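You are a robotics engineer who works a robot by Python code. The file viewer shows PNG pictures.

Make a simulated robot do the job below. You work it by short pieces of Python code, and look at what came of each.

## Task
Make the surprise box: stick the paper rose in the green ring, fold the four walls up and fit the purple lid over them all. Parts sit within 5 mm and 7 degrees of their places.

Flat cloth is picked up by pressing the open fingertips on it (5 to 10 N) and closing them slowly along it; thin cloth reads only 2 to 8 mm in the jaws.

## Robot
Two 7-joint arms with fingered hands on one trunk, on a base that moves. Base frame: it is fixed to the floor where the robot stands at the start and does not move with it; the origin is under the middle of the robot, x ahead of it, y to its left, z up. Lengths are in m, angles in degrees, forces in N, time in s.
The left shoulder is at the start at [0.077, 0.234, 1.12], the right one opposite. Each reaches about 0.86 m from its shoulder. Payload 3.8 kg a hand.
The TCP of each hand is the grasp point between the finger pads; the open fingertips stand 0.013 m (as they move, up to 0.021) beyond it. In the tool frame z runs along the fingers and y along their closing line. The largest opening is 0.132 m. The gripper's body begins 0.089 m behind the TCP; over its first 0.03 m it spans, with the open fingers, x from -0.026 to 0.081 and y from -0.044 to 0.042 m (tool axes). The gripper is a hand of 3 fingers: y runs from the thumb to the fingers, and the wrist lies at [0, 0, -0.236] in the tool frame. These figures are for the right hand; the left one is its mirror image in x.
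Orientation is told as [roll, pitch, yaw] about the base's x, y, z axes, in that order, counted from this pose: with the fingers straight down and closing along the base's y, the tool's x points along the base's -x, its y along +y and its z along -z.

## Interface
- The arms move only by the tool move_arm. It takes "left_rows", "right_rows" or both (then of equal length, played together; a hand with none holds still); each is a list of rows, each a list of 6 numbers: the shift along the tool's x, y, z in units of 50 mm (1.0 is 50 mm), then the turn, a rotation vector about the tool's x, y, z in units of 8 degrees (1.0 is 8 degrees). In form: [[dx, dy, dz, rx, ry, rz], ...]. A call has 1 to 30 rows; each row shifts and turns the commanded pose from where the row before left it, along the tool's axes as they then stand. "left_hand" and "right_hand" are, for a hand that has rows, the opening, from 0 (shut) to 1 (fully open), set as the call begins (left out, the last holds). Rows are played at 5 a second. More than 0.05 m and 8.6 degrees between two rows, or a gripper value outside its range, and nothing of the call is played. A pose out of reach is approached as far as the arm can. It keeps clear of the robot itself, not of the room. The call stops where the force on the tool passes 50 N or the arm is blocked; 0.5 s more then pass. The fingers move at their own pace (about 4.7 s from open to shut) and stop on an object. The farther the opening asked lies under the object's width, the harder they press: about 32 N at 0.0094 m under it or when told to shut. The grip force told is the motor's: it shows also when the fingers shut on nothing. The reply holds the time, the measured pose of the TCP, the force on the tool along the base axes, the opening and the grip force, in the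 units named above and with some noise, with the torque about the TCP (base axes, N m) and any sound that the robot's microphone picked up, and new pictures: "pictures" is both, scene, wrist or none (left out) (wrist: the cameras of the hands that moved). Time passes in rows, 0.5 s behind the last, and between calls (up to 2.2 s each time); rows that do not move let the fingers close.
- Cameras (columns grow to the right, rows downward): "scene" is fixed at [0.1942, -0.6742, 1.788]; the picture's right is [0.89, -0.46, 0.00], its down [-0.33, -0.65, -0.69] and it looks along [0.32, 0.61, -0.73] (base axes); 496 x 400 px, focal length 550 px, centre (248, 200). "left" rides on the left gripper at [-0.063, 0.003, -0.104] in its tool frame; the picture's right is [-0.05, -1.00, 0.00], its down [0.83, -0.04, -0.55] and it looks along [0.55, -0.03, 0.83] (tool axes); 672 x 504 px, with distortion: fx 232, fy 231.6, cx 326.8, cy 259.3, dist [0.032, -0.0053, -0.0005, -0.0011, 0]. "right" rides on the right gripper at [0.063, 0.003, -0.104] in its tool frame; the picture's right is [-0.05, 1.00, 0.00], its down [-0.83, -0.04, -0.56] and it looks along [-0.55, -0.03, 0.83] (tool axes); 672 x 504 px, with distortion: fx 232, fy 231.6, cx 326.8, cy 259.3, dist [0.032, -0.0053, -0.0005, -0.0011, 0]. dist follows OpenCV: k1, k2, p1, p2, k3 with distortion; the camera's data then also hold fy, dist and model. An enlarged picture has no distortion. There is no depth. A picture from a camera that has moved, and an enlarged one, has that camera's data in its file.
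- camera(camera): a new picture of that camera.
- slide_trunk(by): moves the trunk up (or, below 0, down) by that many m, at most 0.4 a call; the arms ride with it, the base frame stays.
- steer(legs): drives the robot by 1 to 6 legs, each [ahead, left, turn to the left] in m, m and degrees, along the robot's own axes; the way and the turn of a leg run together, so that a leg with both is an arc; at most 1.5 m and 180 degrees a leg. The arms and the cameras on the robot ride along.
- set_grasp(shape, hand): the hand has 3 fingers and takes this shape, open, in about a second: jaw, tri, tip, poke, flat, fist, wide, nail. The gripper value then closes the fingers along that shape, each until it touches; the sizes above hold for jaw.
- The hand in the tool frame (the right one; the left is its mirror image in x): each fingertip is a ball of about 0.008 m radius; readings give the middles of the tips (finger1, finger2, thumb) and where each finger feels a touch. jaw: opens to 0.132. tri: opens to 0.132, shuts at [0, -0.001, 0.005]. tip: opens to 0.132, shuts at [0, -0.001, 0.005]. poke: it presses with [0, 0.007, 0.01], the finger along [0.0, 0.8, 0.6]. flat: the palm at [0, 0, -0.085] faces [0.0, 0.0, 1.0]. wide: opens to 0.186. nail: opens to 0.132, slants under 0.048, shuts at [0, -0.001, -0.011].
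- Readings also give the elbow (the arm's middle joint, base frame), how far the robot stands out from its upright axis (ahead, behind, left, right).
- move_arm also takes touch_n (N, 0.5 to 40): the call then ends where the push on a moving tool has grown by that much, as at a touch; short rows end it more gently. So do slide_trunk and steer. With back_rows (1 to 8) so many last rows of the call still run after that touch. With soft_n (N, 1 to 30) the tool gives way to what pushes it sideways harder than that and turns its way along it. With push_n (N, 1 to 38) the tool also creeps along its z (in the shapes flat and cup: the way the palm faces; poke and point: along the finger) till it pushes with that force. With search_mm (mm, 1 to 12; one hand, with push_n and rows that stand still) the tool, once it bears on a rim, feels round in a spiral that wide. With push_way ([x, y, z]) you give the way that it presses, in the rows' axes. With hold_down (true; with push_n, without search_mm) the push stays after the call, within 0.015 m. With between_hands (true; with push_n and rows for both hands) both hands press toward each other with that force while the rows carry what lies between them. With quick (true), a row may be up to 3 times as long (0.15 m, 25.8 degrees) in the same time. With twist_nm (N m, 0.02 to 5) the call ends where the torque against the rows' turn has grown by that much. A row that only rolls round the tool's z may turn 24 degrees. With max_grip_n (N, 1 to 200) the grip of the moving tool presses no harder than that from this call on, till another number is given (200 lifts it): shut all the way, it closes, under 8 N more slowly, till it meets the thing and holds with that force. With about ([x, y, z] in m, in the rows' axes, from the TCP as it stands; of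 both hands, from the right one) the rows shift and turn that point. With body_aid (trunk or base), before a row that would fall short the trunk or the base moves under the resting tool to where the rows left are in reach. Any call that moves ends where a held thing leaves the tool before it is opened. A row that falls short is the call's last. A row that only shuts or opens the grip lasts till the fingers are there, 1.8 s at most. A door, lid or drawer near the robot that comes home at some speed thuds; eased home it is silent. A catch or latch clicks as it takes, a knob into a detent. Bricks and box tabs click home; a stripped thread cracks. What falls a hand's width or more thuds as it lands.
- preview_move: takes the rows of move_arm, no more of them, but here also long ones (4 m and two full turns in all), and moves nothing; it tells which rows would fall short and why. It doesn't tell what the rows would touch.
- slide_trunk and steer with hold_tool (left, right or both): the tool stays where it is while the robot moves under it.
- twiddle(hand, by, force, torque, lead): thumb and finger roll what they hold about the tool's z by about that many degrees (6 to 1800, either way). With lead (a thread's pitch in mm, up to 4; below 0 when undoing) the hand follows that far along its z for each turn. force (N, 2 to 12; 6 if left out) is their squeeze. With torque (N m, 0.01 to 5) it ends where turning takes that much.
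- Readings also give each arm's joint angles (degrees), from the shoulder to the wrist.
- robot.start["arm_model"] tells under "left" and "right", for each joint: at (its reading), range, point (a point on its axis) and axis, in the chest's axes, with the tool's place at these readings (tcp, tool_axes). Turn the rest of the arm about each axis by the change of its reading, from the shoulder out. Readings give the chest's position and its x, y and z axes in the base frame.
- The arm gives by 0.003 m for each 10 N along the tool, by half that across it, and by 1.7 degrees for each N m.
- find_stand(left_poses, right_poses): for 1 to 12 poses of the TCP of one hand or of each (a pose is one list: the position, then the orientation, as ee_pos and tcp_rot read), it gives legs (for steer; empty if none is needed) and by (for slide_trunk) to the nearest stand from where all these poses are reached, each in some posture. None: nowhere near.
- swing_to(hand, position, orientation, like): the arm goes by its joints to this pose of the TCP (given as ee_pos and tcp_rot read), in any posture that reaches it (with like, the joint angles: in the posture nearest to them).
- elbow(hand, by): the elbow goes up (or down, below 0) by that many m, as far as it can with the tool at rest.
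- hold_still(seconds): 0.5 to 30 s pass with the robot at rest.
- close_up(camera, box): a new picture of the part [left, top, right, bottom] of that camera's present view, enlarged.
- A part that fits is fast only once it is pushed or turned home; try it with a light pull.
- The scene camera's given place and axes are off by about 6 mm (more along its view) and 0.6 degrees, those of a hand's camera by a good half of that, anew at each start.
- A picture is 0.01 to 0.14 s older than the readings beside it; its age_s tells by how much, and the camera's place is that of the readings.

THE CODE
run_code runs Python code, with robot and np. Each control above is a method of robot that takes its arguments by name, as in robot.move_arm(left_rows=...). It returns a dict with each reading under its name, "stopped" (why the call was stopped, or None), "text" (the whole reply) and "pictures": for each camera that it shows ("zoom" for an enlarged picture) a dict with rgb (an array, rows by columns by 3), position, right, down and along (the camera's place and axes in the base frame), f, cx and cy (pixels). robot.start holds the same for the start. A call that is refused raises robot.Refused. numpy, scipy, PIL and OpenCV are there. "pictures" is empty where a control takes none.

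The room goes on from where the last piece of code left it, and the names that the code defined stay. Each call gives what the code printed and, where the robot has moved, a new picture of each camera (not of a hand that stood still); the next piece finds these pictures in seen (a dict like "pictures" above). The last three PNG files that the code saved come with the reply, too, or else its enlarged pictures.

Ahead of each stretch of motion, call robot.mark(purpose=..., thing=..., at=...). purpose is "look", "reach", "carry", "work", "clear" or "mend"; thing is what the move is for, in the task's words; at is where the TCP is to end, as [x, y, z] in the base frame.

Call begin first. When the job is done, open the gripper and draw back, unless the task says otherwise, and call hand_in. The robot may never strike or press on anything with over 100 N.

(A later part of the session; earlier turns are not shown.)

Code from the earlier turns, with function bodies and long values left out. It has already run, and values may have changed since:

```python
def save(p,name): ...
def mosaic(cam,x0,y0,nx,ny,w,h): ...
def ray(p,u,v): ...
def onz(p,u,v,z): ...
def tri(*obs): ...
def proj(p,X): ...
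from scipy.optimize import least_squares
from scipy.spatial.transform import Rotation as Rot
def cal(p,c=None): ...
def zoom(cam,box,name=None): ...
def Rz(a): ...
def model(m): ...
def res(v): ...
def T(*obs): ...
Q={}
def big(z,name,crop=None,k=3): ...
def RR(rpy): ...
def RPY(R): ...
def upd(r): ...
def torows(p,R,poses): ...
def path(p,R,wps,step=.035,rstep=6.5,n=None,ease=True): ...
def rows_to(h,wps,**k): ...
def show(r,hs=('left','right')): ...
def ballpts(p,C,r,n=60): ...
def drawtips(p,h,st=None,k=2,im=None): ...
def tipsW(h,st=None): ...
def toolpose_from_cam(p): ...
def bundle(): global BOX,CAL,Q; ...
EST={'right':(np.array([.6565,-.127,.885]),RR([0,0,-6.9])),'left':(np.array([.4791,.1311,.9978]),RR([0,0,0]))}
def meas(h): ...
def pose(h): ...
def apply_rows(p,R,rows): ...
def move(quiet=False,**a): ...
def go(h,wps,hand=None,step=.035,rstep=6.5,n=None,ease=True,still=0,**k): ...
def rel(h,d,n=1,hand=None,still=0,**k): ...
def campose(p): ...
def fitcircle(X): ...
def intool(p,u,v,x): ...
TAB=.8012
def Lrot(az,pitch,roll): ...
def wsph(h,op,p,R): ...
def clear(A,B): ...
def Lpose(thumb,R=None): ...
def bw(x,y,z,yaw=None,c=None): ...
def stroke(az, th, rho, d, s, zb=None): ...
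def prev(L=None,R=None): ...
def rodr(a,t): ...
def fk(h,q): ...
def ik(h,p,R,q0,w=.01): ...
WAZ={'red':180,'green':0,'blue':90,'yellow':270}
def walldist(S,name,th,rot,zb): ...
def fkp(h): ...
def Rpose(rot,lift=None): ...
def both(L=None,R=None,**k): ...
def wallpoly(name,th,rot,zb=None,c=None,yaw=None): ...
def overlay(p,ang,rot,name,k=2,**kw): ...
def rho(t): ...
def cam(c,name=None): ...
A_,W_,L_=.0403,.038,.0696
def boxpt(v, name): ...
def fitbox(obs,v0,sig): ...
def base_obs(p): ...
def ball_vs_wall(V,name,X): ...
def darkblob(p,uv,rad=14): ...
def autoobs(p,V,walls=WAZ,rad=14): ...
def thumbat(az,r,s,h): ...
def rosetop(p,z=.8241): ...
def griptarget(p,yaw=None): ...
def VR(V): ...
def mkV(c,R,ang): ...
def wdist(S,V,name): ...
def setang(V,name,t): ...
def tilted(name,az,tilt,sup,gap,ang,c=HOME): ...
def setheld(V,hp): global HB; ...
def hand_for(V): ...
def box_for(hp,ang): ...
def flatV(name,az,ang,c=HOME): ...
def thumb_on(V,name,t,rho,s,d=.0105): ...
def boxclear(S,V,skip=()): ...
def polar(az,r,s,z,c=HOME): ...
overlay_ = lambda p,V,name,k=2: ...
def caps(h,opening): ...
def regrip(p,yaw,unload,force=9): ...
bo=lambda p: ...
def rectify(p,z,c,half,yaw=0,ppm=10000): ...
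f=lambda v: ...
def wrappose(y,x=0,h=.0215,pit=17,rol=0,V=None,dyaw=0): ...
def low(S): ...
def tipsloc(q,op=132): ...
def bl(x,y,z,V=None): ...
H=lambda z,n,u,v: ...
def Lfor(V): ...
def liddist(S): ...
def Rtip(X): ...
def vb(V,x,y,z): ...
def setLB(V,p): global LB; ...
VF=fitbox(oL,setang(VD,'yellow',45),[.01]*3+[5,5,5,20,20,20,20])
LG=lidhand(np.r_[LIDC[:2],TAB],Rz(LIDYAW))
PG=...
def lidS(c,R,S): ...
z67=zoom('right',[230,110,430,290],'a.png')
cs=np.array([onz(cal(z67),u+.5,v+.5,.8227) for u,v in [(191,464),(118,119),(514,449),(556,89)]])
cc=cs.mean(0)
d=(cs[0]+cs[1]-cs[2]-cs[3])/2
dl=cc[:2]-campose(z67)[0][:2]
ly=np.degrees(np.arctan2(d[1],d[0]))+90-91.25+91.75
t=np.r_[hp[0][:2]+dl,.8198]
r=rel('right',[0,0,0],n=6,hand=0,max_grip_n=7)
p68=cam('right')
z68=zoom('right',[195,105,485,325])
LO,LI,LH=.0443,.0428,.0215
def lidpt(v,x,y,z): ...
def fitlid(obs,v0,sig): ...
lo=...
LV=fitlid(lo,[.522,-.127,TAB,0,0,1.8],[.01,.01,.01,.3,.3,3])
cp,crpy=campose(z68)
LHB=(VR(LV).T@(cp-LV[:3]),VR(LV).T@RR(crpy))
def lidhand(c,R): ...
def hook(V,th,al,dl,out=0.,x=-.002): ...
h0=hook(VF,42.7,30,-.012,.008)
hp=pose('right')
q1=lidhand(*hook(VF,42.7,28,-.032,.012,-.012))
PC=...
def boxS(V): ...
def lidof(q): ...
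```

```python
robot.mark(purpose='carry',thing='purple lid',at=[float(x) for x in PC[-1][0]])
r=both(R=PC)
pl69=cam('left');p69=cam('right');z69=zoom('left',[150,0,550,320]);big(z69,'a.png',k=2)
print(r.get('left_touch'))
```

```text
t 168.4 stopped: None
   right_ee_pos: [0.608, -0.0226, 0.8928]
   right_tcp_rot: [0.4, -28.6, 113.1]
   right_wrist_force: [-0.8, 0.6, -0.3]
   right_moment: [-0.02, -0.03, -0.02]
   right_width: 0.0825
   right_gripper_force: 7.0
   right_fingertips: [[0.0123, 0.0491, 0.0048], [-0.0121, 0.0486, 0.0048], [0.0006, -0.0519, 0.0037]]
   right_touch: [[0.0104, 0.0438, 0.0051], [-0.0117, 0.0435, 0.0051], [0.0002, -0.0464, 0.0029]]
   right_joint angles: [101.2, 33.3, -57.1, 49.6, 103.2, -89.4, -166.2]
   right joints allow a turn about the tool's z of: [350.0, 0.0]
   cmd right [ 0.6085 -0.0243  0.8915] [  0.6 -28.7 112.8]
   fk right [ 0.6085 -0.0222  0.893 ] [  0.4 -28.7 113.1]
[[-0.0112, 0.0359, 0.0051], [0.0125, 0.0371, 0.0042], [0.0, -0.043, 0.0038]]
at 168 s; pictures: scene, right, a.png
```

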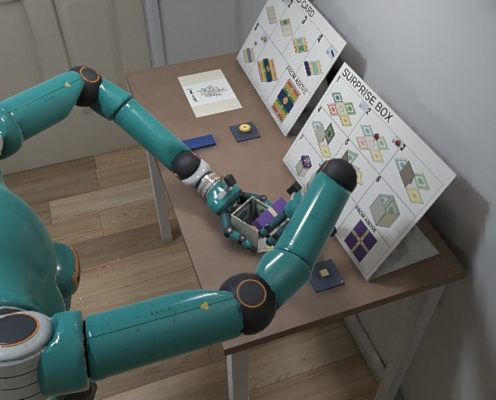

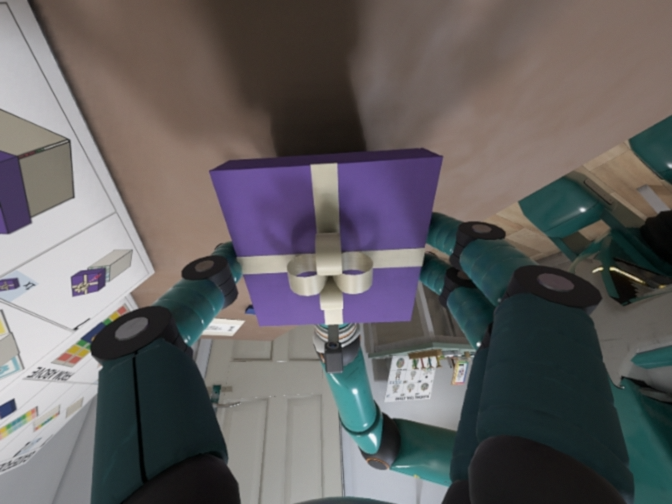

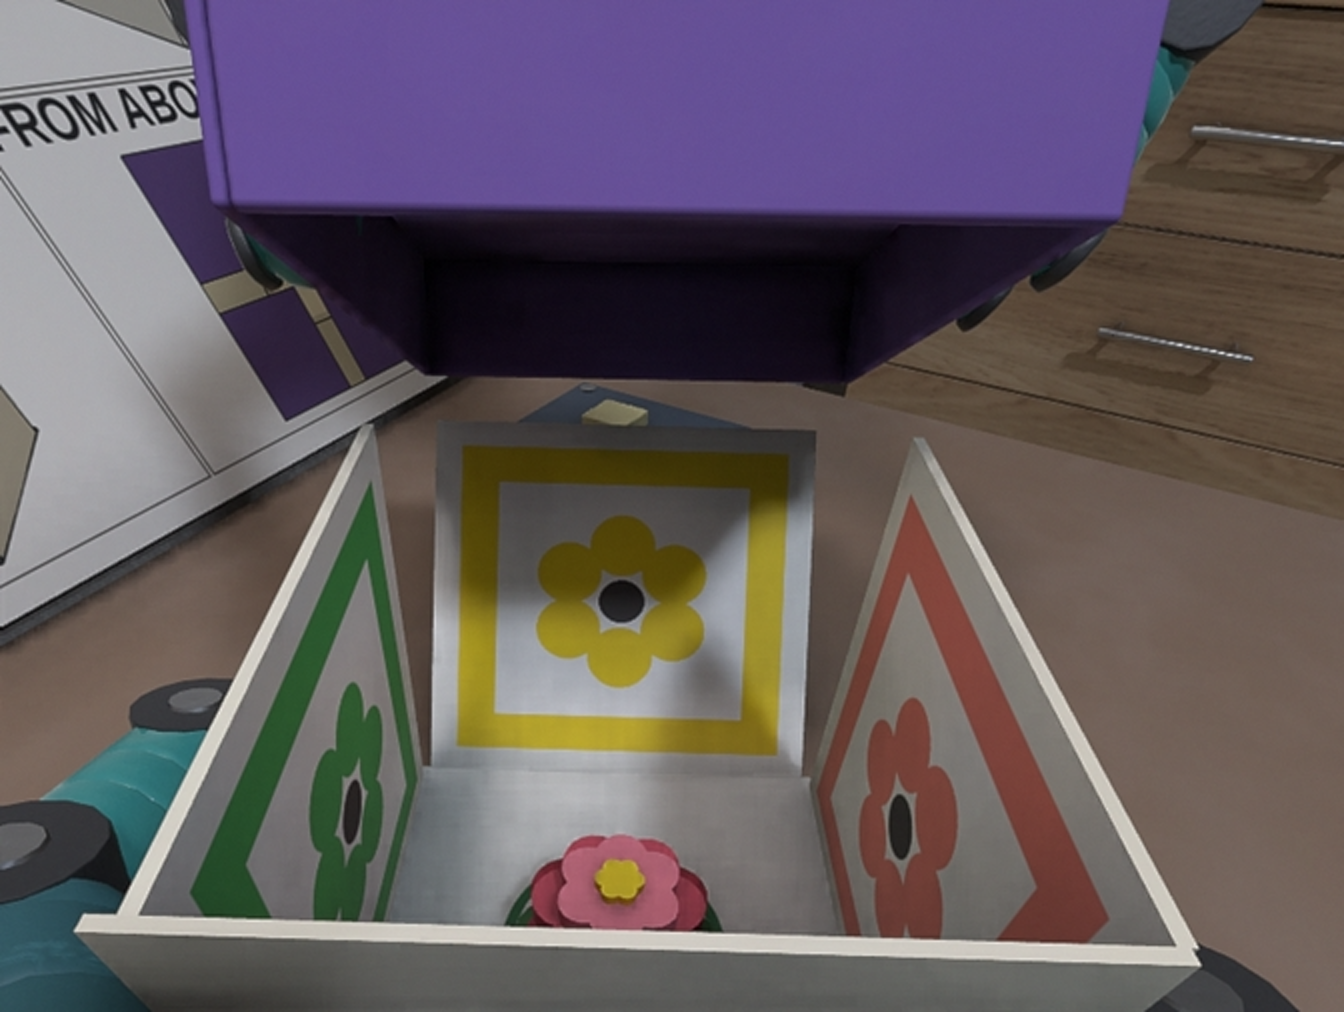

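```python
oL=[H(z69,('green',L_,-W_),374,425),H(z69,('red',L_,W_),914,438),H(z69,('blue',L_,-W_),83,913),H(z69,('blue',L_,-W_,.0014),74,931),H(z69,('blue',L_,W_,.0014),1200,966),H(z69,('green',L_/2,0),353,811),H(z69,('red',L_/2,0),900,826),H(z69,(A_,-A_),423,766),H(z69,(-A_,-A_),810,778),H(z69,('green',L_,W_),137,914),H(z69,('red',L_,-W_),1175,948),H(z69,('yellow',L_,W_),437,421),H(z69,('yellow',L_,-W_),817,431),H(z69,('yellow',L_/2,0),621,601)]
Vb=fitbox(oL,VF,[.01]*3+[5,5,5,20,20,20,20])
c,R=lidof(fkp('right'));v0=mkV(c,R,[])
Lv=fitlid([H(z69,(LO,LO,0),212,207),H(z69,(-LO,LO,0),1122,222),H(z69,(LO,-LO,0),419,375),H(z69,(-LO,-LO,0),851,383)],v0,[.004]*3+[1,1,1])
def relp(Vb,c,R): return np.r_[VR(Vb).T@(c-Vb[:3])*1000,Rot.from_matrix(VR(Vb).T@R).as_euler('xyz',degrees=True)].round(1)
print('seen',relp(Vb,Lv[:3],VR(Lv)));print('fk  ',relp(VF,c,R));print('cmd ',relp(VF,*h0))
```

```text
fit [ 0.5819  0.0454  0.8019 -0.8981  0.2466 23.3698 92.6373 94.8493 91.7952 42.564 ] 
 res [ 0.4  0.2 -0.8  0.4  0.3  0.1 -0.2 -0.3 -0.2  0.3 -2.9 -0.7  2.4  0.3 -1.   0.   0.9 -0.1  0.2  0.6 -0.  -0.7  0.8 -0.4 -0.4 -0.2  0.3  0. ]
lid [ 0.6062 -0.0141  0.876  28.7538  0.5176 23.9235] [-0.3 -0.1  0.2  0.1  1.5  0.  -1.3 -0.2]
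seen [ -1.7 -65.4  73.   29.6   0.3   0.6]
fk   [ -1.2 -66.3  75.5  30.   -0.2   0.2]
cmd  [ -2.  -68.3  74.   30.    0.    0. ]
at 168 s; pictures: none, as the robot has not moved
```

```python
def sync(Vb,Lv):
    c=VF[:3]+VR(VF)@VR(Vb).T@(Lv[:3]-Vb[:3]);R=VR(VF)@VR(Vb).T@VR(Lv);EST['right']=lidhand(c,R)
Lv2=Lv.copy();Lv2[3:]=(Lv[3:]+v0[3:])/2
sync(Vb,Lv2)
Sl=wsph('left',78,campose(z69)[0],RR(campose(z69)[1]))
print('blue contact in model',[round(1000*float(wdist(Sl[i:i+18],Vb,'blue').min()),1) for i in (0,18,36)],((Sl[47:53,:3]-Vb[:3])@VR(Vb)*1000).round(1))
for x in (-.0025,-.0035):
    print([ (d,round(1000*float(lidS(Vb[:3]+VR(Vb)@[x,-.0017,L_-d/1000],VR(Vb),Sl).min()),1)) for d in (0,2,4,6,8,10)])
seq=[(42.6,30,-.008,.007),(42.6,30,-.001,.007),(42.6,30,.006,.006),(42.6,30,.010,.002),(46,29,.010,0),(52,27,.010,0),(59,24,.010,0),(66,20.5,.0095,0),(72,17.5,.009,0),(77,15,.008,0),(80,13.5,.0075,0)]
HP=[lidhand(*hook(VF,*s_)) for s_ in seq]
robot.mark(purpose='work',thing='yellow wall (with the purple lid)',at=[float(x) for x in lidhand(*hook(VF,90,0,.006))[0]])
print(prev(R=HP))
r=both(R=HP[:4],quiet=True)
z70=zoom('left',[150,0,550,320],'b.png')
r=both(R=HP[4:])
z71=zoom('left',[100,0,600,380]);big(z71,'a.png',k=2);zoom('scene',[215,175,305,260],'c.png')
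print(r.get('left_touch'))
```

```text
blue contact in model [-0.6, 1.6, -2.3] [[55.3 30.  50.8]
 [55.3 30.  50.8]
 [50.2 38.6 53.4]
 [45.2 47.2 55.9]
 [40.1 55.9 58.4]
 [35.  64.5 60.9]]
[(0, 2.5), (2, 0.6), (4, -1.1), (6, -2.8), (8, -4.3), (10, -5.6)]
[(0, 2.7), (2, 0.9), (4, -0.8), (6, -2.4), (8, -3.9), (10, -5.0)]
['every row is in reach']
   fk right [ 0.6033 -0.012   0.8778] [  0.2 -28.7 112.8]
t 171.4 stopped: None
   right_ee_pos: [0.5861, 0.0315, 0.8919]
   right_tcp_rot: [0.2, -12.3, 112.6]
   right_wrist_force: [-0.2, -0.7, -0.3]
   right_moment: [-0.03, -0.01, 0.03]
   right_width: 0.0825
   right_gripper_force: 7.3
   right_fingertips: [[0.0123, 0.0491, 0.0048], [-0.0121, 0.0486, 0.0048], [0.0006, -0.0519, 0.0037]]
   right_touch: [[0.0112, 0.043, 0.0046], [-0.0121, 0.0431, 0.0053], [-0.0001, -0.0459, 0.0029]]
   right_joint angles: [107.8, 27.3, -66.0, 57.1, 94.3, -88.6, -150.3]
   right joints allow a turn about the tool's z of: [320.0, -20.0]
   cmd right [0.5839 0.0326 0.8892] [  0.4 -12.2 112.9]
   fk right [0.5859 0.0309 0.8917] [  0.2 -12.4 112.7]
[[-0.011, 0.0352, 0.0046], [0.0119, 0.0368, 0.0055], [-0.0003, -0.0433, 0.0041]]
at 171 s; pictures: scene, right, b.png, a.png, c.png
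```

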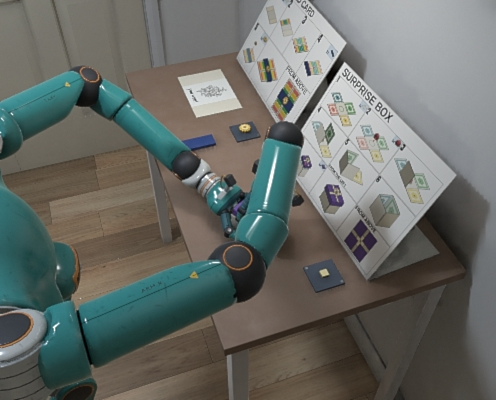

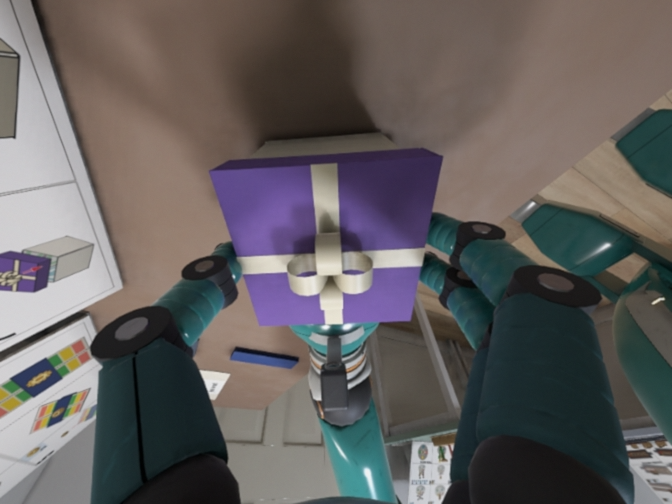

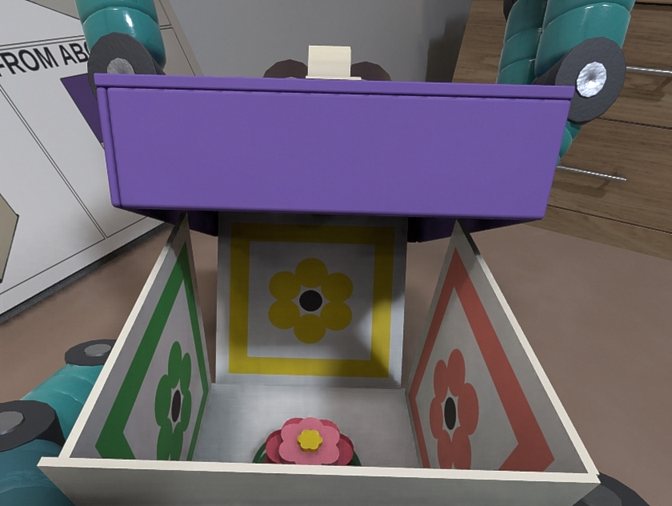

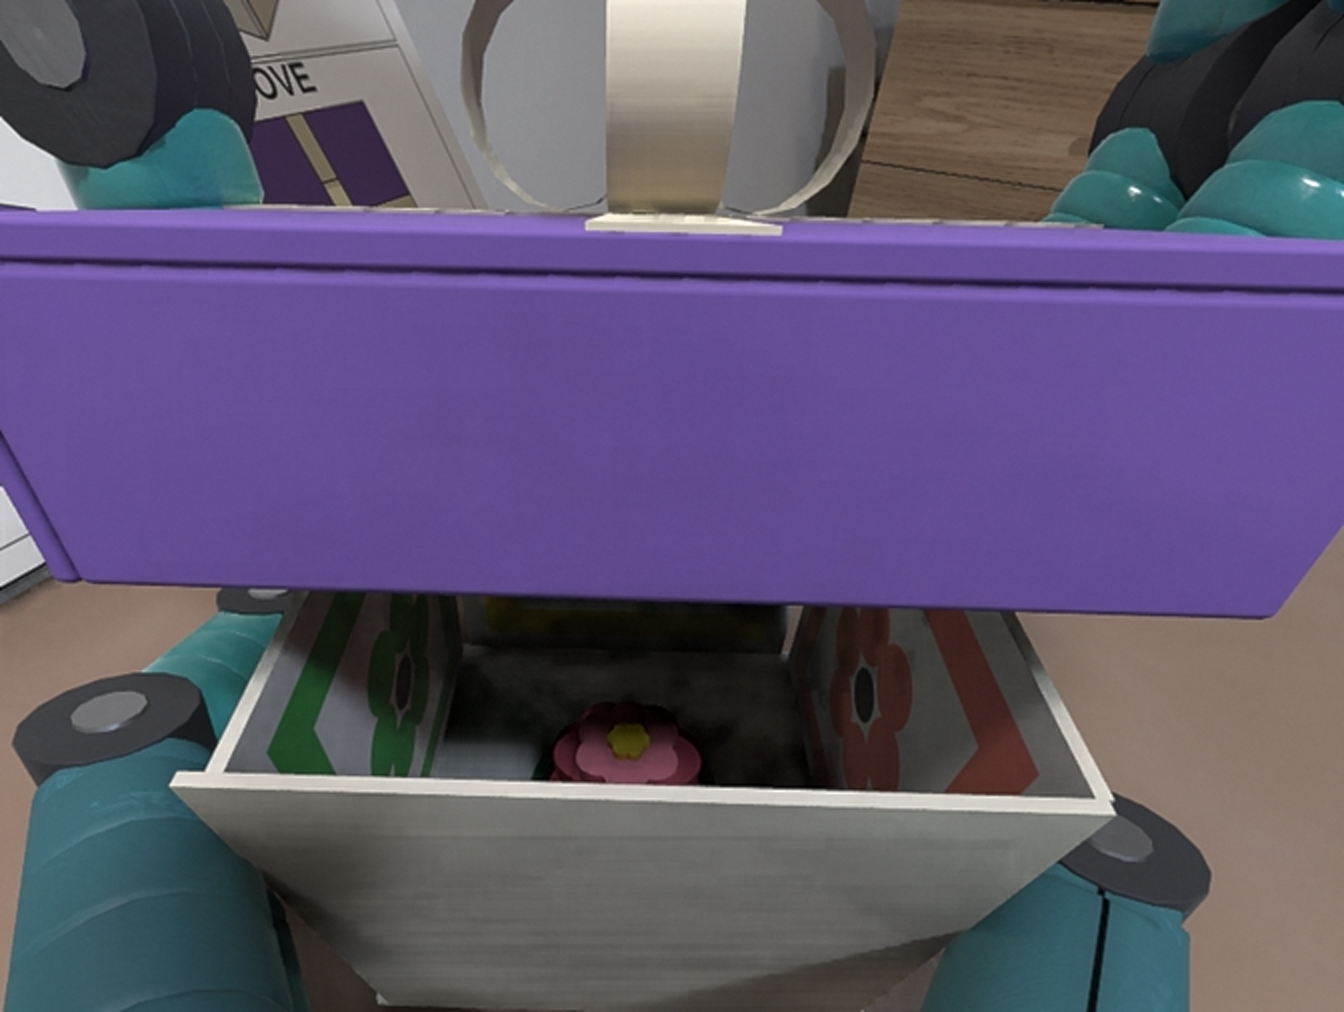

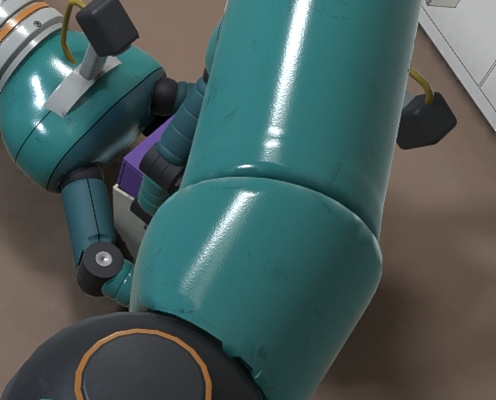

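```python
def lidcheck(z,a,b,blue):
    global Vb,Lv
    o=[H(z,n,*uv) for n,uv in blue]
    Vb=fitbox(o,Vb,[.001]*3+[.3,.3,.3,.3,.3,.3,.1])
    c,R=lidof(fkp('right'));v0=mkV(c,R,[])
    Lv=fitlid([H(z,(LO,LO,0),*a),H(z,(-LO,LO,0),*b)],v0,[.005]*3+[.05,.4,.4])
    print('seen',relp(Vb,Lv[:3],VR(Lv)));print('cmd ',relp(VF,*lidof(pose('right'))))
    print('rim inner corners',[((lidpt(Lv,sx*LI,sy*LI,0)-Vb[:3])@VR(Vb)*1000).round(1).tolist() for sy in (1,-1) for sx in (1,-1)],'blue top outer',((boxpt(Vb,('blue',L_,0,.0014))-Vb[:3])@VR(Vb)*1000).round(1))
lidcheck(z71,(54,581),(1279,619),[(('blue',L_,-W_),(177,771)),(('blue',L_,-W_,.0014),(170,785)),(('blue',L_,W_,.0014),(1117,815)),(('green',L_/2,0),(404,683)),(('red',L_/2,0),(864,696))])
```

```text
fit [ 0.5818  0.0456  0.8013 -0.7491  0.285  23.3911 92.9541 95.1997 91.661  42.564 ] 
 res [ 0.6 -0.2 -0.3  0.3 -0.3  0.  -1.6 -0.4  1.5 -0. ]
lid [ 0.5857  0.0351  0.8744 12.7167  0.1923 23.2945] [-0.  -0.1 -0.   0.1]
seen [ -1.  -12.2  73.   13.5  -0.1  -0.1]
cmd  [ -2.  -10.4  71.   13.5   0.   -0. ]
rim inner corners [[41.9, 29.4, 83.0], [-43.7, 29.5, 82.8], [41.8, -53.9, 63.1], [-43.8, -53.7, 62.9]] blue top outer [-0.  39.7 69.6]
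at 171 s; pictures: none, as the robot has not moved
```

```python
sync(Vb,Lv)
def lidat(x,y,z,al): return lidhand(VF[:3]+VR(VF)@np.array([x,y,z])/1000,VR(VF)@Rot.from_euler('x',al,degrees=True).as_matrix())
HP=[lidat(-1.4,-8.8,72.3,12.5),lidat(-1.8,-5,71.2,11),lidat(-2,-2,69.8,9.2),lidat(-2,-.4,68.6,7.8)]
r=both(R=HP)
z72=zoom('left',[20,40,660,480]);big(z72,'a.png',k=2);print(r.get('left_touch'))
```

```text
t 172.6 stopped: None
   right_ee_pos: [0.5796, 0.0432, 0.8873]
   right_tcp_rot: [0.4, -6.8, 112.7]
   right_wrist_force: [-0.3, -0.1, 0.4]
   right_moment: [0.01, -0.01, 0.01]
   right_width: 0.0825
   right_gripper_force: 7.0
   right_fingertips: [[0.0123, 0.0491, 0.0048], [-0.0121, 0.0486, 0.0048], [0.0006, -0.0519, 0.0037]]
   right_touch: [[0.0106, 0.0432, 0.0052], [-0.0118, 0.0431, 0.0048], [0.0004, -0.0454, 0.0033]]
   right_joint angles: [109.8, 24.2, -68.6, 57.0, 91.4, -90.0, -146.8]
   right joints allow a turn about the tool's z of: [320.0, -20.0]
   cmd right [0.5793 0.0431 0.8869] [  0.3  -6.5 112.9]
   fk right [0.5789 0.0426 0.8878] [  0.5  -6.8 112.7]
[[-0.0109, 0.0354, 0.0048], [0.0119, 0.0373, 0.0054], [0.0001, -0.0434, 0.0046]]
at 173 s; pictures: scene, right, a.png
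```

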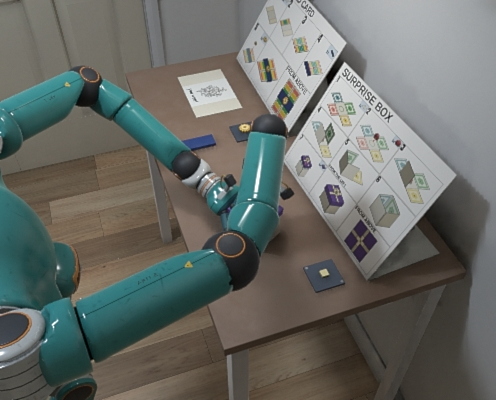

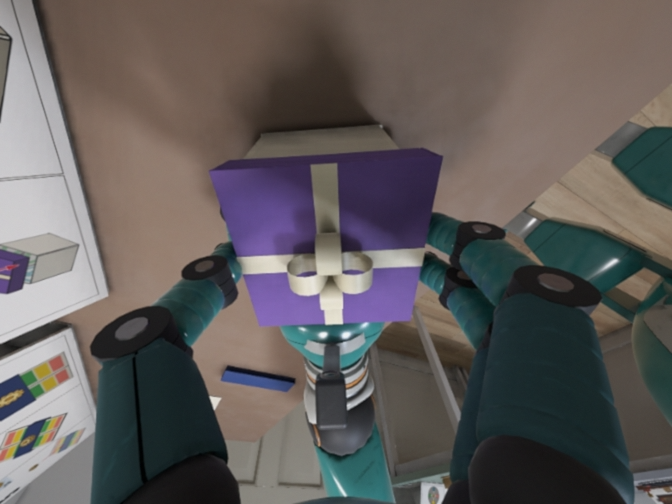

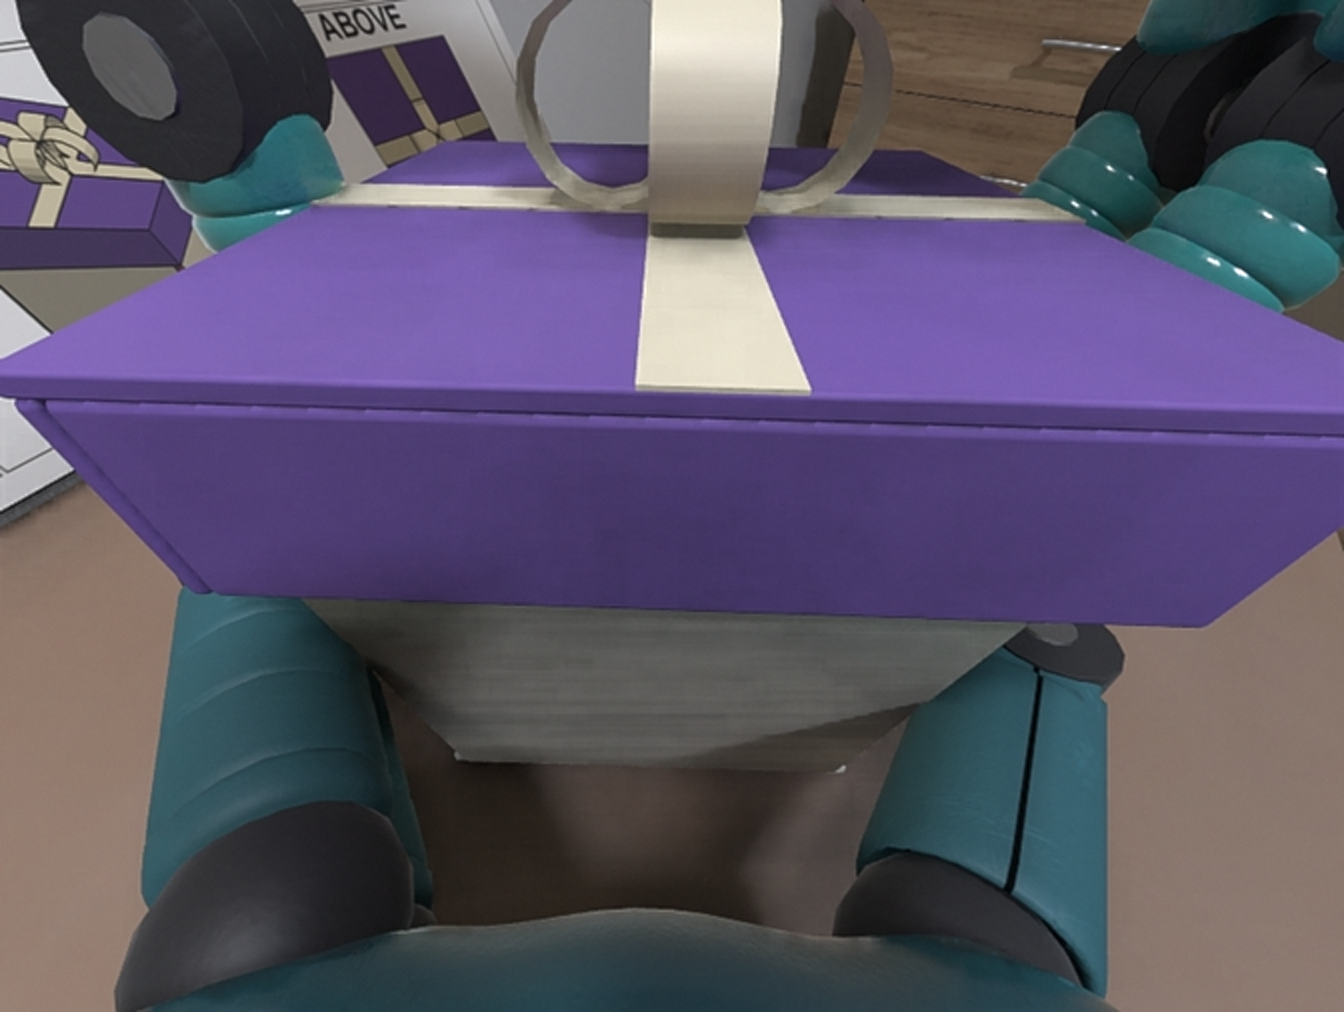

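```python
def samecam(z,ref=z71):
    q=dict(z)
    for k in ('position','right','down','along'): q[k]=ref[k]
    return q
def lidcheck2(z,a,b):
    global Lv
    z=samecam(z);c,R=lidof(fkp('right'));v0=mkV(c,R,[])
    Lv=fitlid([H(z,(LO,LO,0),*a),H(z,(-LO,LO,0),*b)],v0,[.005]*3+[.05,.4,.4])
    print('seen',relp(Vb,Lv[:3],VR(Lv)));print('cmd ',relp(VF,*lidof(pose('right'))))
    C_=np.array([((lidpt(Lv,sx*LI,sy*LI,0)-Vb[:3])@VR(Vb)*1000).round(1) for sy in (1,-1) for sx in (1,-1)]);print(C_.tolist())
    print('blue foot px',[(proj(cal(z),boxpt(Vb,('blue',0,s,.0014)))*2).round() for s in (-W_,W_)],'top',[(proj(cal(z),boxpt(Vb,('blue',L_,s,.0014)))*2).round() for s in (-W_,W_)])
    return C_
C_=lidcheck2(z72,(194,593),(1212,628))
if C_[:2,1].min()>41.2 and C_[0,0]>39.3:
    sync(Vb,Lv)
    robot.mark(purpose='work',thing='purple lid',at=[float(x) for x in lidat(0,0,49.6,0)[0]])
    r=both(R=[lidat(-1.8,-.4,67.4,6.3),lidat(-1.8,-.4,65.8,4.3),lidat(-1.8,-.4,64.3,2.4),lidat(-1.8,-.4,63.2,1.2)])
    z73=zoom('left',[20,40,660,480]);big(z73,'a.png',k=2);print(r.get('left_touch'),r['left_wrist_force'])
    zoom('scene',[215,175,305,260],'c.png')
```

```text
lid [ 0.5794  0.0454  0.8699  7.1153  0.3471 23.1821] [-0.  0.  0. -0.]
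seen [-2.6 -0.1 68.6  7.9  0.1 -0.2]
cmd  [-2.  -0.4 68.6  7.8  0.  -0. ]
[[40.3, 42.1, 74.4], [-45.3, 42.5, 74.5], [40.0, -42.7, 62.7], [-45.6, -42.3, 62.8]]
blue foot px [array([464., 767.]), array([837., 780.])] top [array([289., 585.]), array([1049.,  609.])]
t 173.7 stopped: None
   right_ee_pos: [0.5796, 0.045, 0.8815]
   right_tcp_rot: [0.2, -0.2, 113.2]
   right_wrist_force: [-0.2, 0.3, -0.1]
   right_moment: [0.0, 0.0, 0.01]
   right_width: 0.0825
   right_gripper_force: 7.0
   right_fingertips: [[0.0123, 0.0491, 0.0048], [-0.0121, 0.0486, 0.0048], [0.0006, -0.0519, 0.0037]]
   right_touch: [[0.0114, 0.0429, 0.005], [-0.0126, 0.0425, 0.0048], [-0.0003, -0.0461, 0.0032]]
   right_joint angles: [111.6, 21.5, -71.6, 56.1, 88.0, -91.4, -145.0]
   right joints allow a turn about the tool's z of: [320.0, -20.0]
   cmd right [0.5788 0.0448 0.8816] [  0.3   0.1 113. ]
   fk right [0.5799 0.0442 0.8827] [  0.1  -0.2 113.2]
[[-0.0106, 0.0365, 0.0053], [0.012, 0.0372, 0.0051], [0.0007, -0.0428, 0.004]] [-0.5, -0.1, -0.8]
at 174 s; pictures: scene, right, a.png, c.png
```

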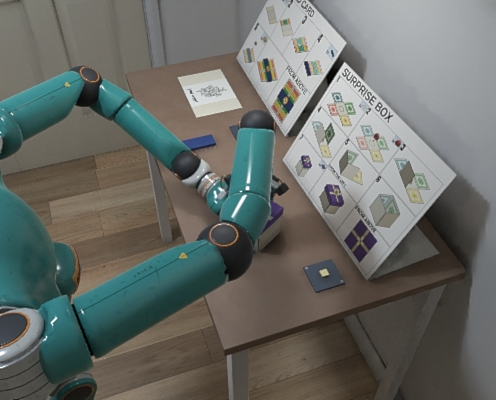

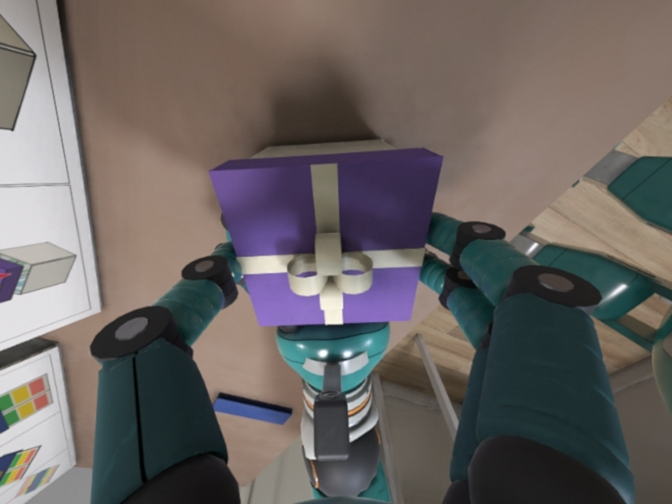

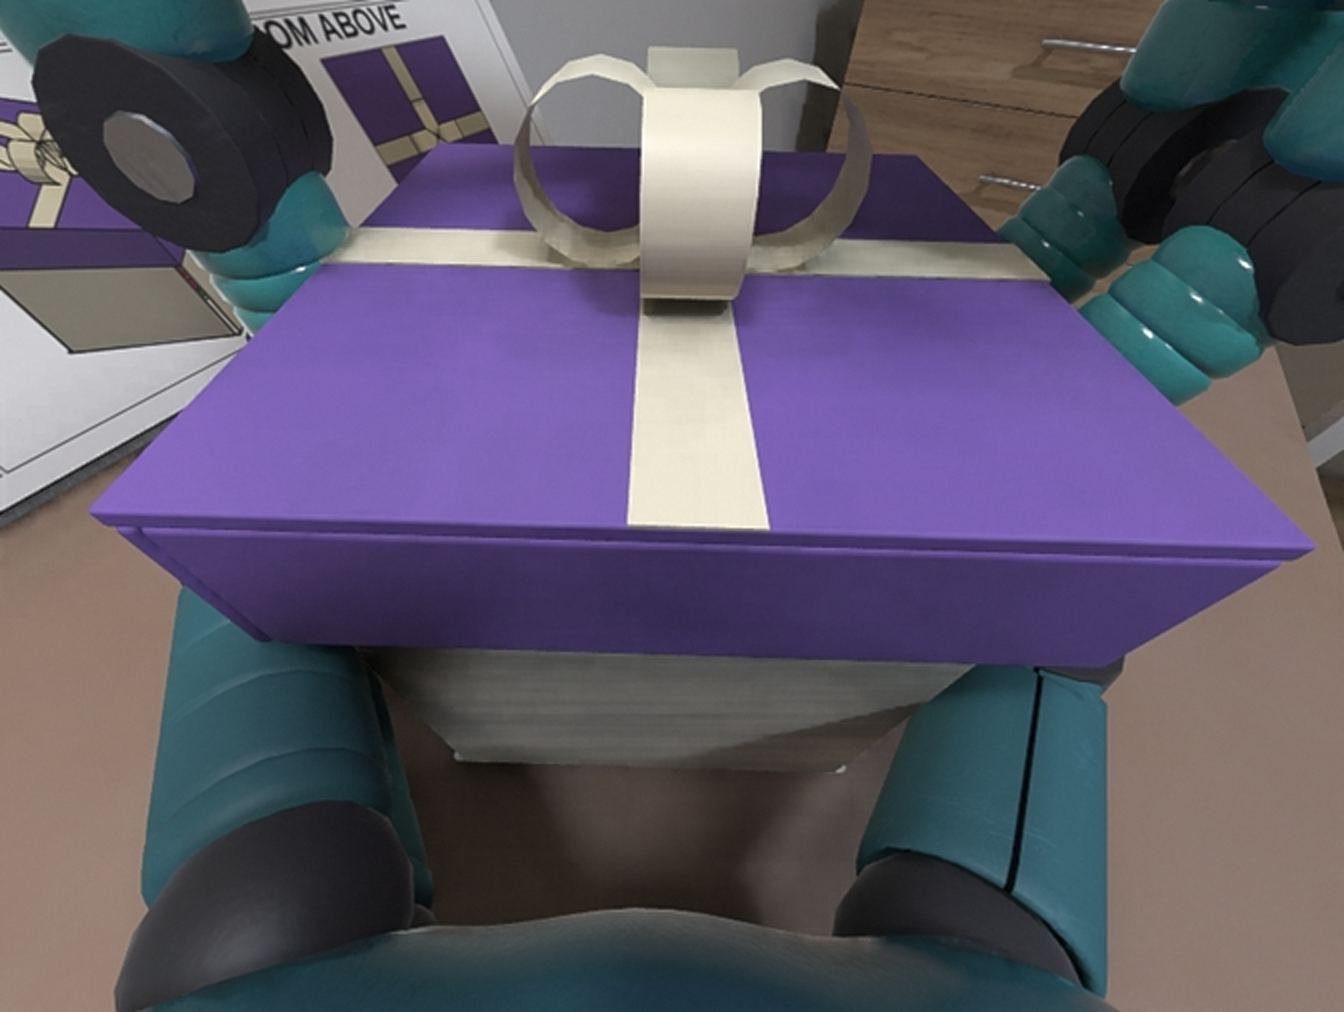

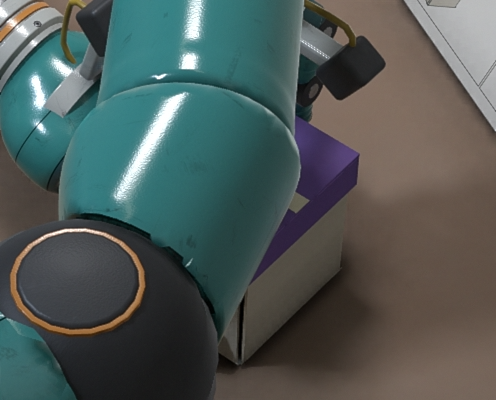

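```python
print(pose('left'), pose('right'))
```

```text
(array([0.5919, 0.0306, 0.8242]), array([[-0.089 ,  0.9141,  0.3956],
       [ 0.2716,  0.4044, -0.8733],
       [-0.9583,  0.0297, -0.2843]])) (array([0.5788, 0.0448, 0.8816]), array([[ 0.39  , -0.9208, -0.004 ],
       [-0.9208, -0.39  , -0.0036],
       [ 0.0017,  0.0051, -1.    ]]))
at 174 s; pictures: none, as the robot has not moved
```

```python
pl=cam('left','l80.png'); pr=cam('right','r80.png')
ps=cam('scene')
print(proj(cal(ps),np.array([0.582,0.0455,0.85])))
u,v=proj(cal(ps),np.array([0.582,0.0455,0.85]))
zs=zoom('scene',[u-50,v-45,u+50,v+45],'s80.png')
print(z73['rgb'].shape, z73['f'], z73['cx'], z73['cy'])
```

```text
[255.7534 220.2724]
(506, 672, 3) 253.3 321.3 251.7
at 174 s; pictures: l80.png, r80.png, s80.png
```

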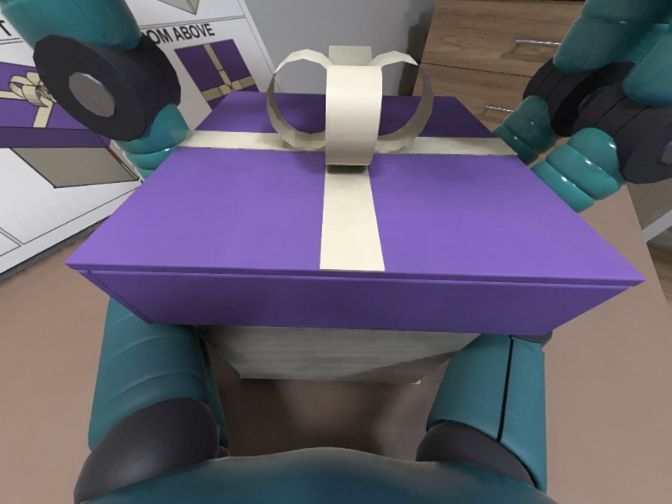

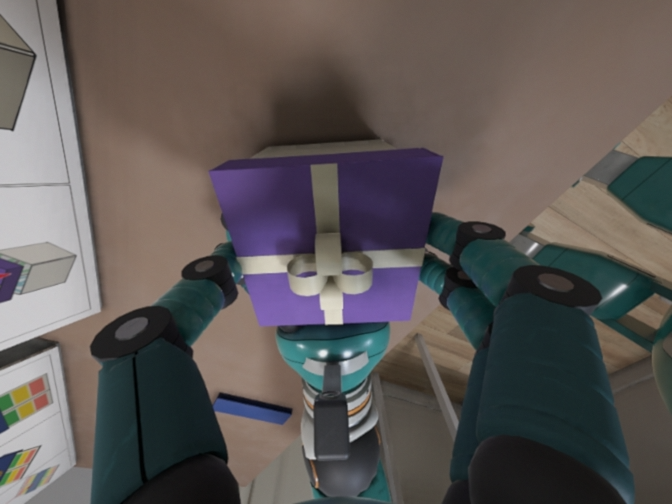

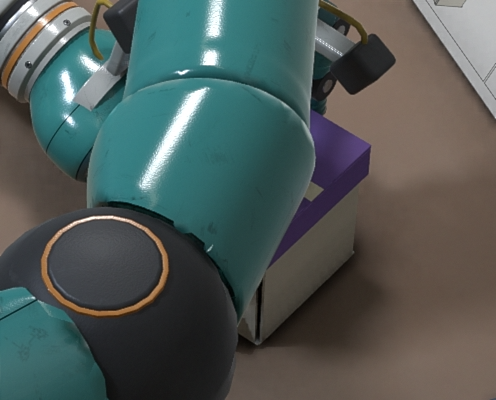

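```python
C_=lidcheck2(z73,(254,641),(1110,669))
big(z73,'z73b.png',k=2)
```

```text
lid [ 0.5805  0.045   0.8645  0.5937 -0.0378 23.5167] [-0.   0.1  0.  -0.1]
seen [-1.7 -0.8 63.2  1.3 -0.3  0.1]
cmd  [-1.8 -0.4 63.2  1.2  0.   0. ]
[[41.0, 42.1, 64.4], [-44.6, 41.9, 63.9], [41.2, -43.5, 62.4], [-44.4, -43.7, 61.9]]
blue foot px [array([464., 767.]), array([837., 780.])] top [array([289., 585.]), array([1049.,  609.])]
at 174 s; pictures: z73b.png
```

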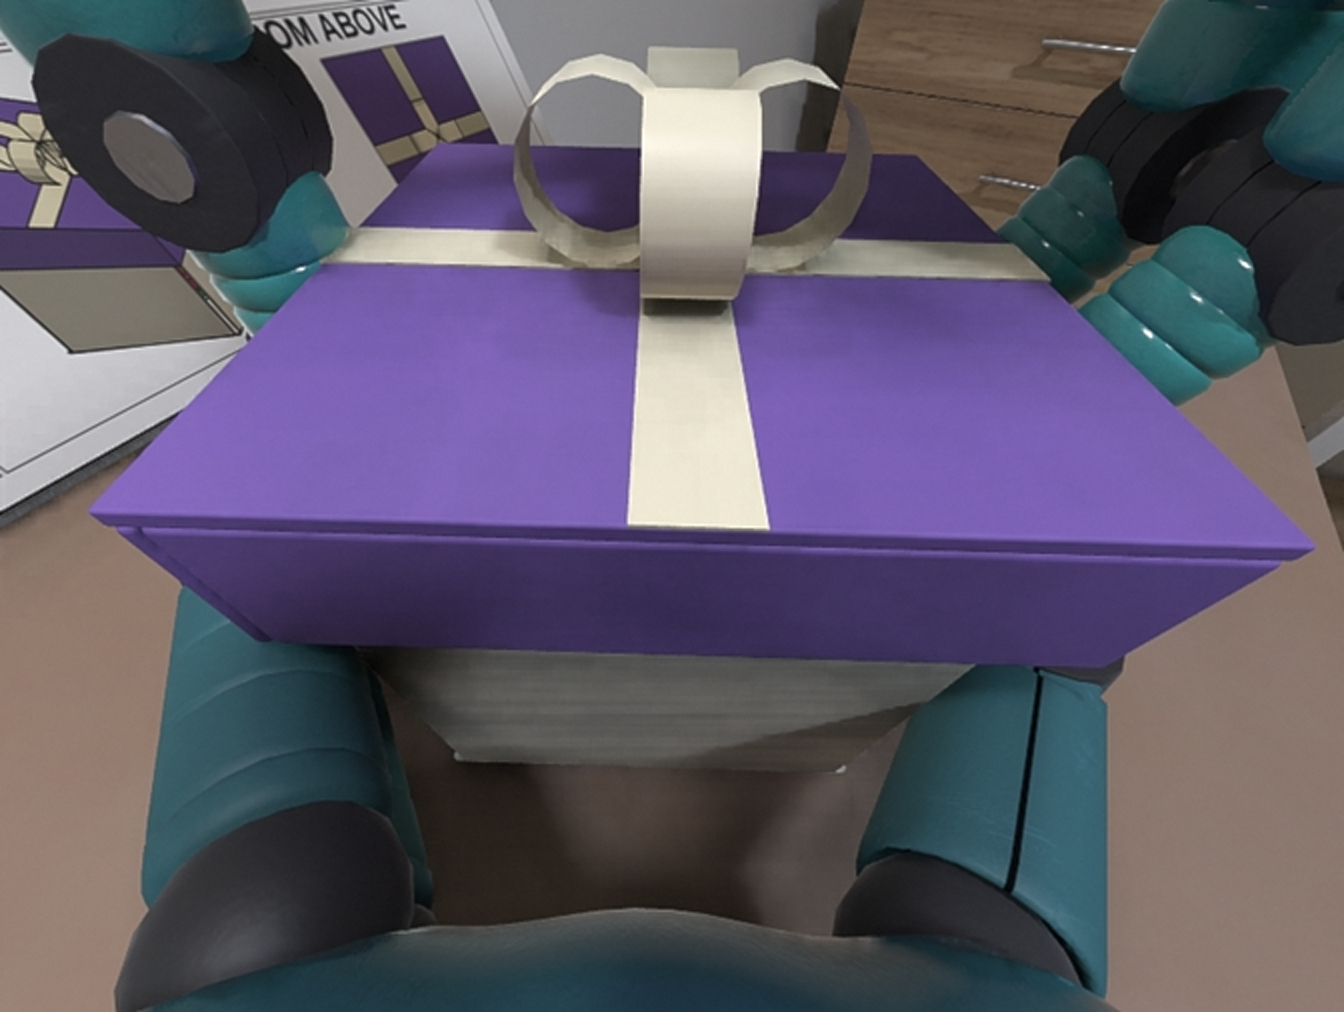

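```python
pL,RL=fkp('left');cL,RLd=lidof(fkp('right'))
for op in (0.076/0.132,0.7,0.8,0.9,1.0):
    try:
        S=wsph('left',op,pL,RL);print(op,low(S),(lidS(cL,RLd,S).min()*1000).round(1))
    except Exception as e: print(e)
print(robot.start['text'][:1500])
```

```text
0.5757575757575757 3.0 -0.9
0.7 3.0 -0.9
0.8 3.0 -0.9
0.9 3.0 -0.9
1.0 3.0 -0.9
t: 0.0
left_ee_pos: [0.4785, 0.1308, 0.9986]
left_tcp_rot: [-0.1, 0.0, 0.0]
left_wrist_force: [-0.1, 0.2, -0.7]
left_moment: [-0.01, -0.01, 0.03]
left_width: 0.132
left_gripper_force: 0.1
left_shape: jaw
left_fingertips: [[-0.0125, 0.0742, 0.0048], [0.0124, 0.0746, 0.0048], [-0.0001, -0.0757, 0.0046]]
left_joint angles: [121.5, 62.9, -77.7, 103.6, -72.5, 92.1, -22.1]
left_elbow: [0.343, 0.3968, 1.2148]
right_ee_pos: [0.336, -0.1602, 1.0375]
right_tcp_rot: [0.0, 0.1, 0.0]
right_wrist_force: [-0.6, -0.3, 0.6]
right_moment: [0.03, 0.03, -0.01]
right_width: 0.1319
right_gripper_force: 0.0
right_shape: jaw
right_fingertips: [[0.0125, 0.074, 0.005], [-0.012, 0.0737, 0.0051], [-0.0002, -0.0751, 0.0041]]
right_joint angles: [101.2, 64.8, -36.5, 130.6, 116.0, -112.4, 5.0]
right_elbow: [0.3328, -0.4315, 1.1482]
trunk travel left (down, up): [-0.406, 0.075]
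robot x, y, heading: [-0.0033, -0.0027, -0.1]
stands out: [0.567, 0.28, 0.46, 0.506]
chest position: [0.0309, 0.0001, 1.1072]
chest axes: [[0.9206, 0.0, -0.3904], [0.0, 1.0, 0.0], [0.3904, 0.0, 0.9206]]
at 174 s; pictures: none, as the robot has not moved
```

```python
for op in (76,90,105,120,132):
    S=wsph('left',op,pL,RL);d=lidS(cL,RLd,S)*1000;print(op,low(S),d[:54].min().round(1),d[54:].min().round(1),(clear(S,wsph('right',82.5,*fkp('right')))*1000).round(1))
by=Rz(VF[5])@np.array([0,1,0.]);print(by)
p0,R0=pose('left')
Lw=path(p0,R0,[(p0+by*.06+[0,0,.008],None),(p0+by*.13+[0,0,.045],None)],step=.02)
print(len(Lw));print(prev(L=Lw))
for q in Lw:
    S=wsph('left',110,*q);d=lidS(cL,RLd,S)*1000;print(q[0],low(S),d[:54].min().round(1),d[54:].min().round(1),(clear(S,wsph('right',82.5,*fkp('right')))*1000).round(1))
```

```text
76 3.7 -1.4 15.8 14.4
90 3.9 -1.4 15.8 14.8
105 4.2 -1.4 15.8 15.3
120 4.4 -1.3 15.8 16.0
132 4.6 -1.3 15.8 16.7
[-0.3973  0.9177  0.    ]
10
['every row is in reach']
[0.5884 0.0386 0.8244] 4.1 3.2 21.5 19.2
[0.5835 0.0499 0.8254] 5.1 8.7 31.8 22.9
[0.5776 0.0635 0.8275] 7.2 13.1 45.5 26.4
[0.5712 0.0784 0.8305] 10.2 17.7 61.4 30.9
[0.5646 0.0936 0.8344] 14.1 20.4 78.1 39.6
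[0.5582 0.1084 0.8405] 20.2 22.3 95.4 49.0
[0.5522 0.1221 0.8482] 27.9 29.7 112.1 57.4
[0.5471 0.134  0.8564] 36.1 40.1 127.2 66.3
[0.543  0.1434 0.8637] 43.4 49.6 139.7 74.4
[0.5402 0.1499 0.8692] 48.9 56.2 148.2 80.4
at 174 s; pictures: scene
```

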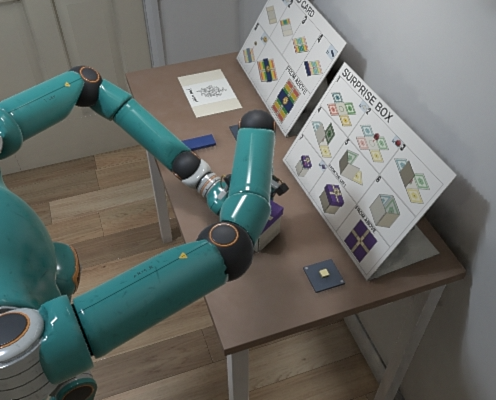

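```python
pe=p0+by*.115+[0,0,.03]
robot.mark(purpose="clear",thing="four walls",at=pe.round(4).tolist())
r=move(left_rows=[[0]*6],left_hand=0.92,quiet=True)
print(r['left_width'],r['left_wrist_force'],r['right_wrist_force'],r['stopped'])
if r['left_width']>0.104 and not r['stopped']:
    Lw=path(p0,R0,[(p0+by*.06+[0,0,.008],None),(pe,None)],n=10)
    Rw=[pose('right')]*3+path(*pose('right'),[lidat(0,0,55.5,0.9)],n=7)
    r=both(L=Lw,R=Rw)
```

```text
0.1231 [0.0, -0.6, -0.7] [-0.2, 1.2, 0.4] None
t 177.9 stopped: None
   left_ee_pos: [0.5457, 0.136, 0.8529]
   left_tcp_rot: [5.8, -73.8, -71.5]
   left_wrist_force: [0.7, 0.3, 0.4]
   left_moment: [0.0, 0.01, 0.01]
   left_width: 0.1208
   left_gripper_force: 0.1
   left_fingertips: [[-0.012, 0.0689, 0.0045], [0.0119, 0.0682, 0.0053], [-0.0002, -0.07, 0.004]]
   left_joint angles: [89.8, 77.8, -100.3, 102.4, -137.8, -27.4, -59.1]
   right_ee_pos: [0.5804, 0.0454, 0.8747]
   right_tcp_rot: [0.3, 0.5, 113.2]
   right_wrist_force: [-0.6, -0.1, 0.3]
   right_moment: [-0.01, 0.01, 0.0]
   right_width: 0.0824
   right_gripper_force: 7.0
   right_fingertips: [[0.0123, 0.0491, 0.0048], [-0.0121, 0.0486, 0.0048], [0.0006, -0.0519, 0.0037]]
   right_touch: [[0.0113, 0.0421, 0.0055], [-0.0114, 0.0433, 0.0046], [0.0, -0.0461, 0.0027]]
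   right_joint angles: [111.3, 20.7, -72.1, 55.3, 87.4, -91.2, -145.2]
   left joints allow a turn about the tool's z of: [130.0, -250.0]
   right joints allow a turn about the tool's z of: [320.0, -20.0]
   cmd left [0.5462 0.1361 0.8542] [-110.4  -21.5   97.6]
   cmd right [0.5803 0.0458 0.8738] [  -4.3  -73.5 -176.8]
   fk left [0.545  0.1359 0.8524] [-110.3  -21.1   97.5]
   fk right [0.5801 0.0448 0.8756] [  -4.2  -73.5 -176.6]
at 178 s; pictures: scene, right, left
```

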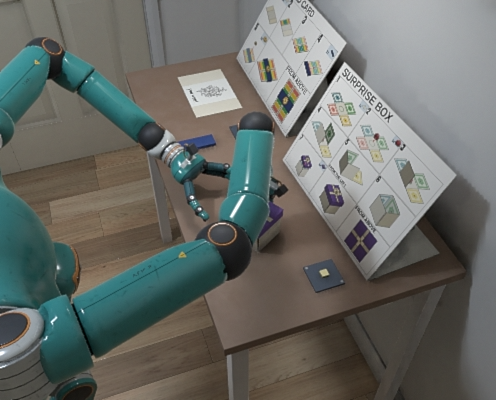

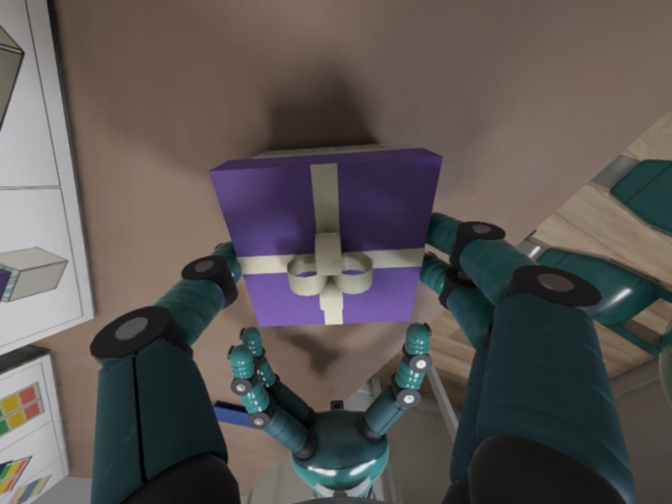

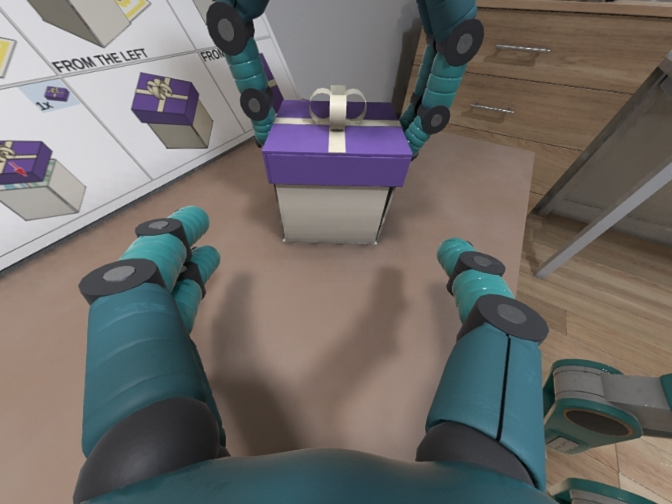

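```python
z81=zoom('left',[220,80,460,260]);big(z81,'z81.png',k=2)
print(Vb,VF,LO,LI,L_,W_)
```

```text
[ 0.5818  0.0456  0.8013 -0.7491  0.285  23.3911 92.9541 95.1997 91.661  42.564 ] [ 0.5822  0.0455  0.8027 -0.9428  0.2085 23.4101 92.6828 94.8546 91.803  42.6763] 0.0443 0.0428 0.0696 0.038
at 178 s; pictures: z81.png
```

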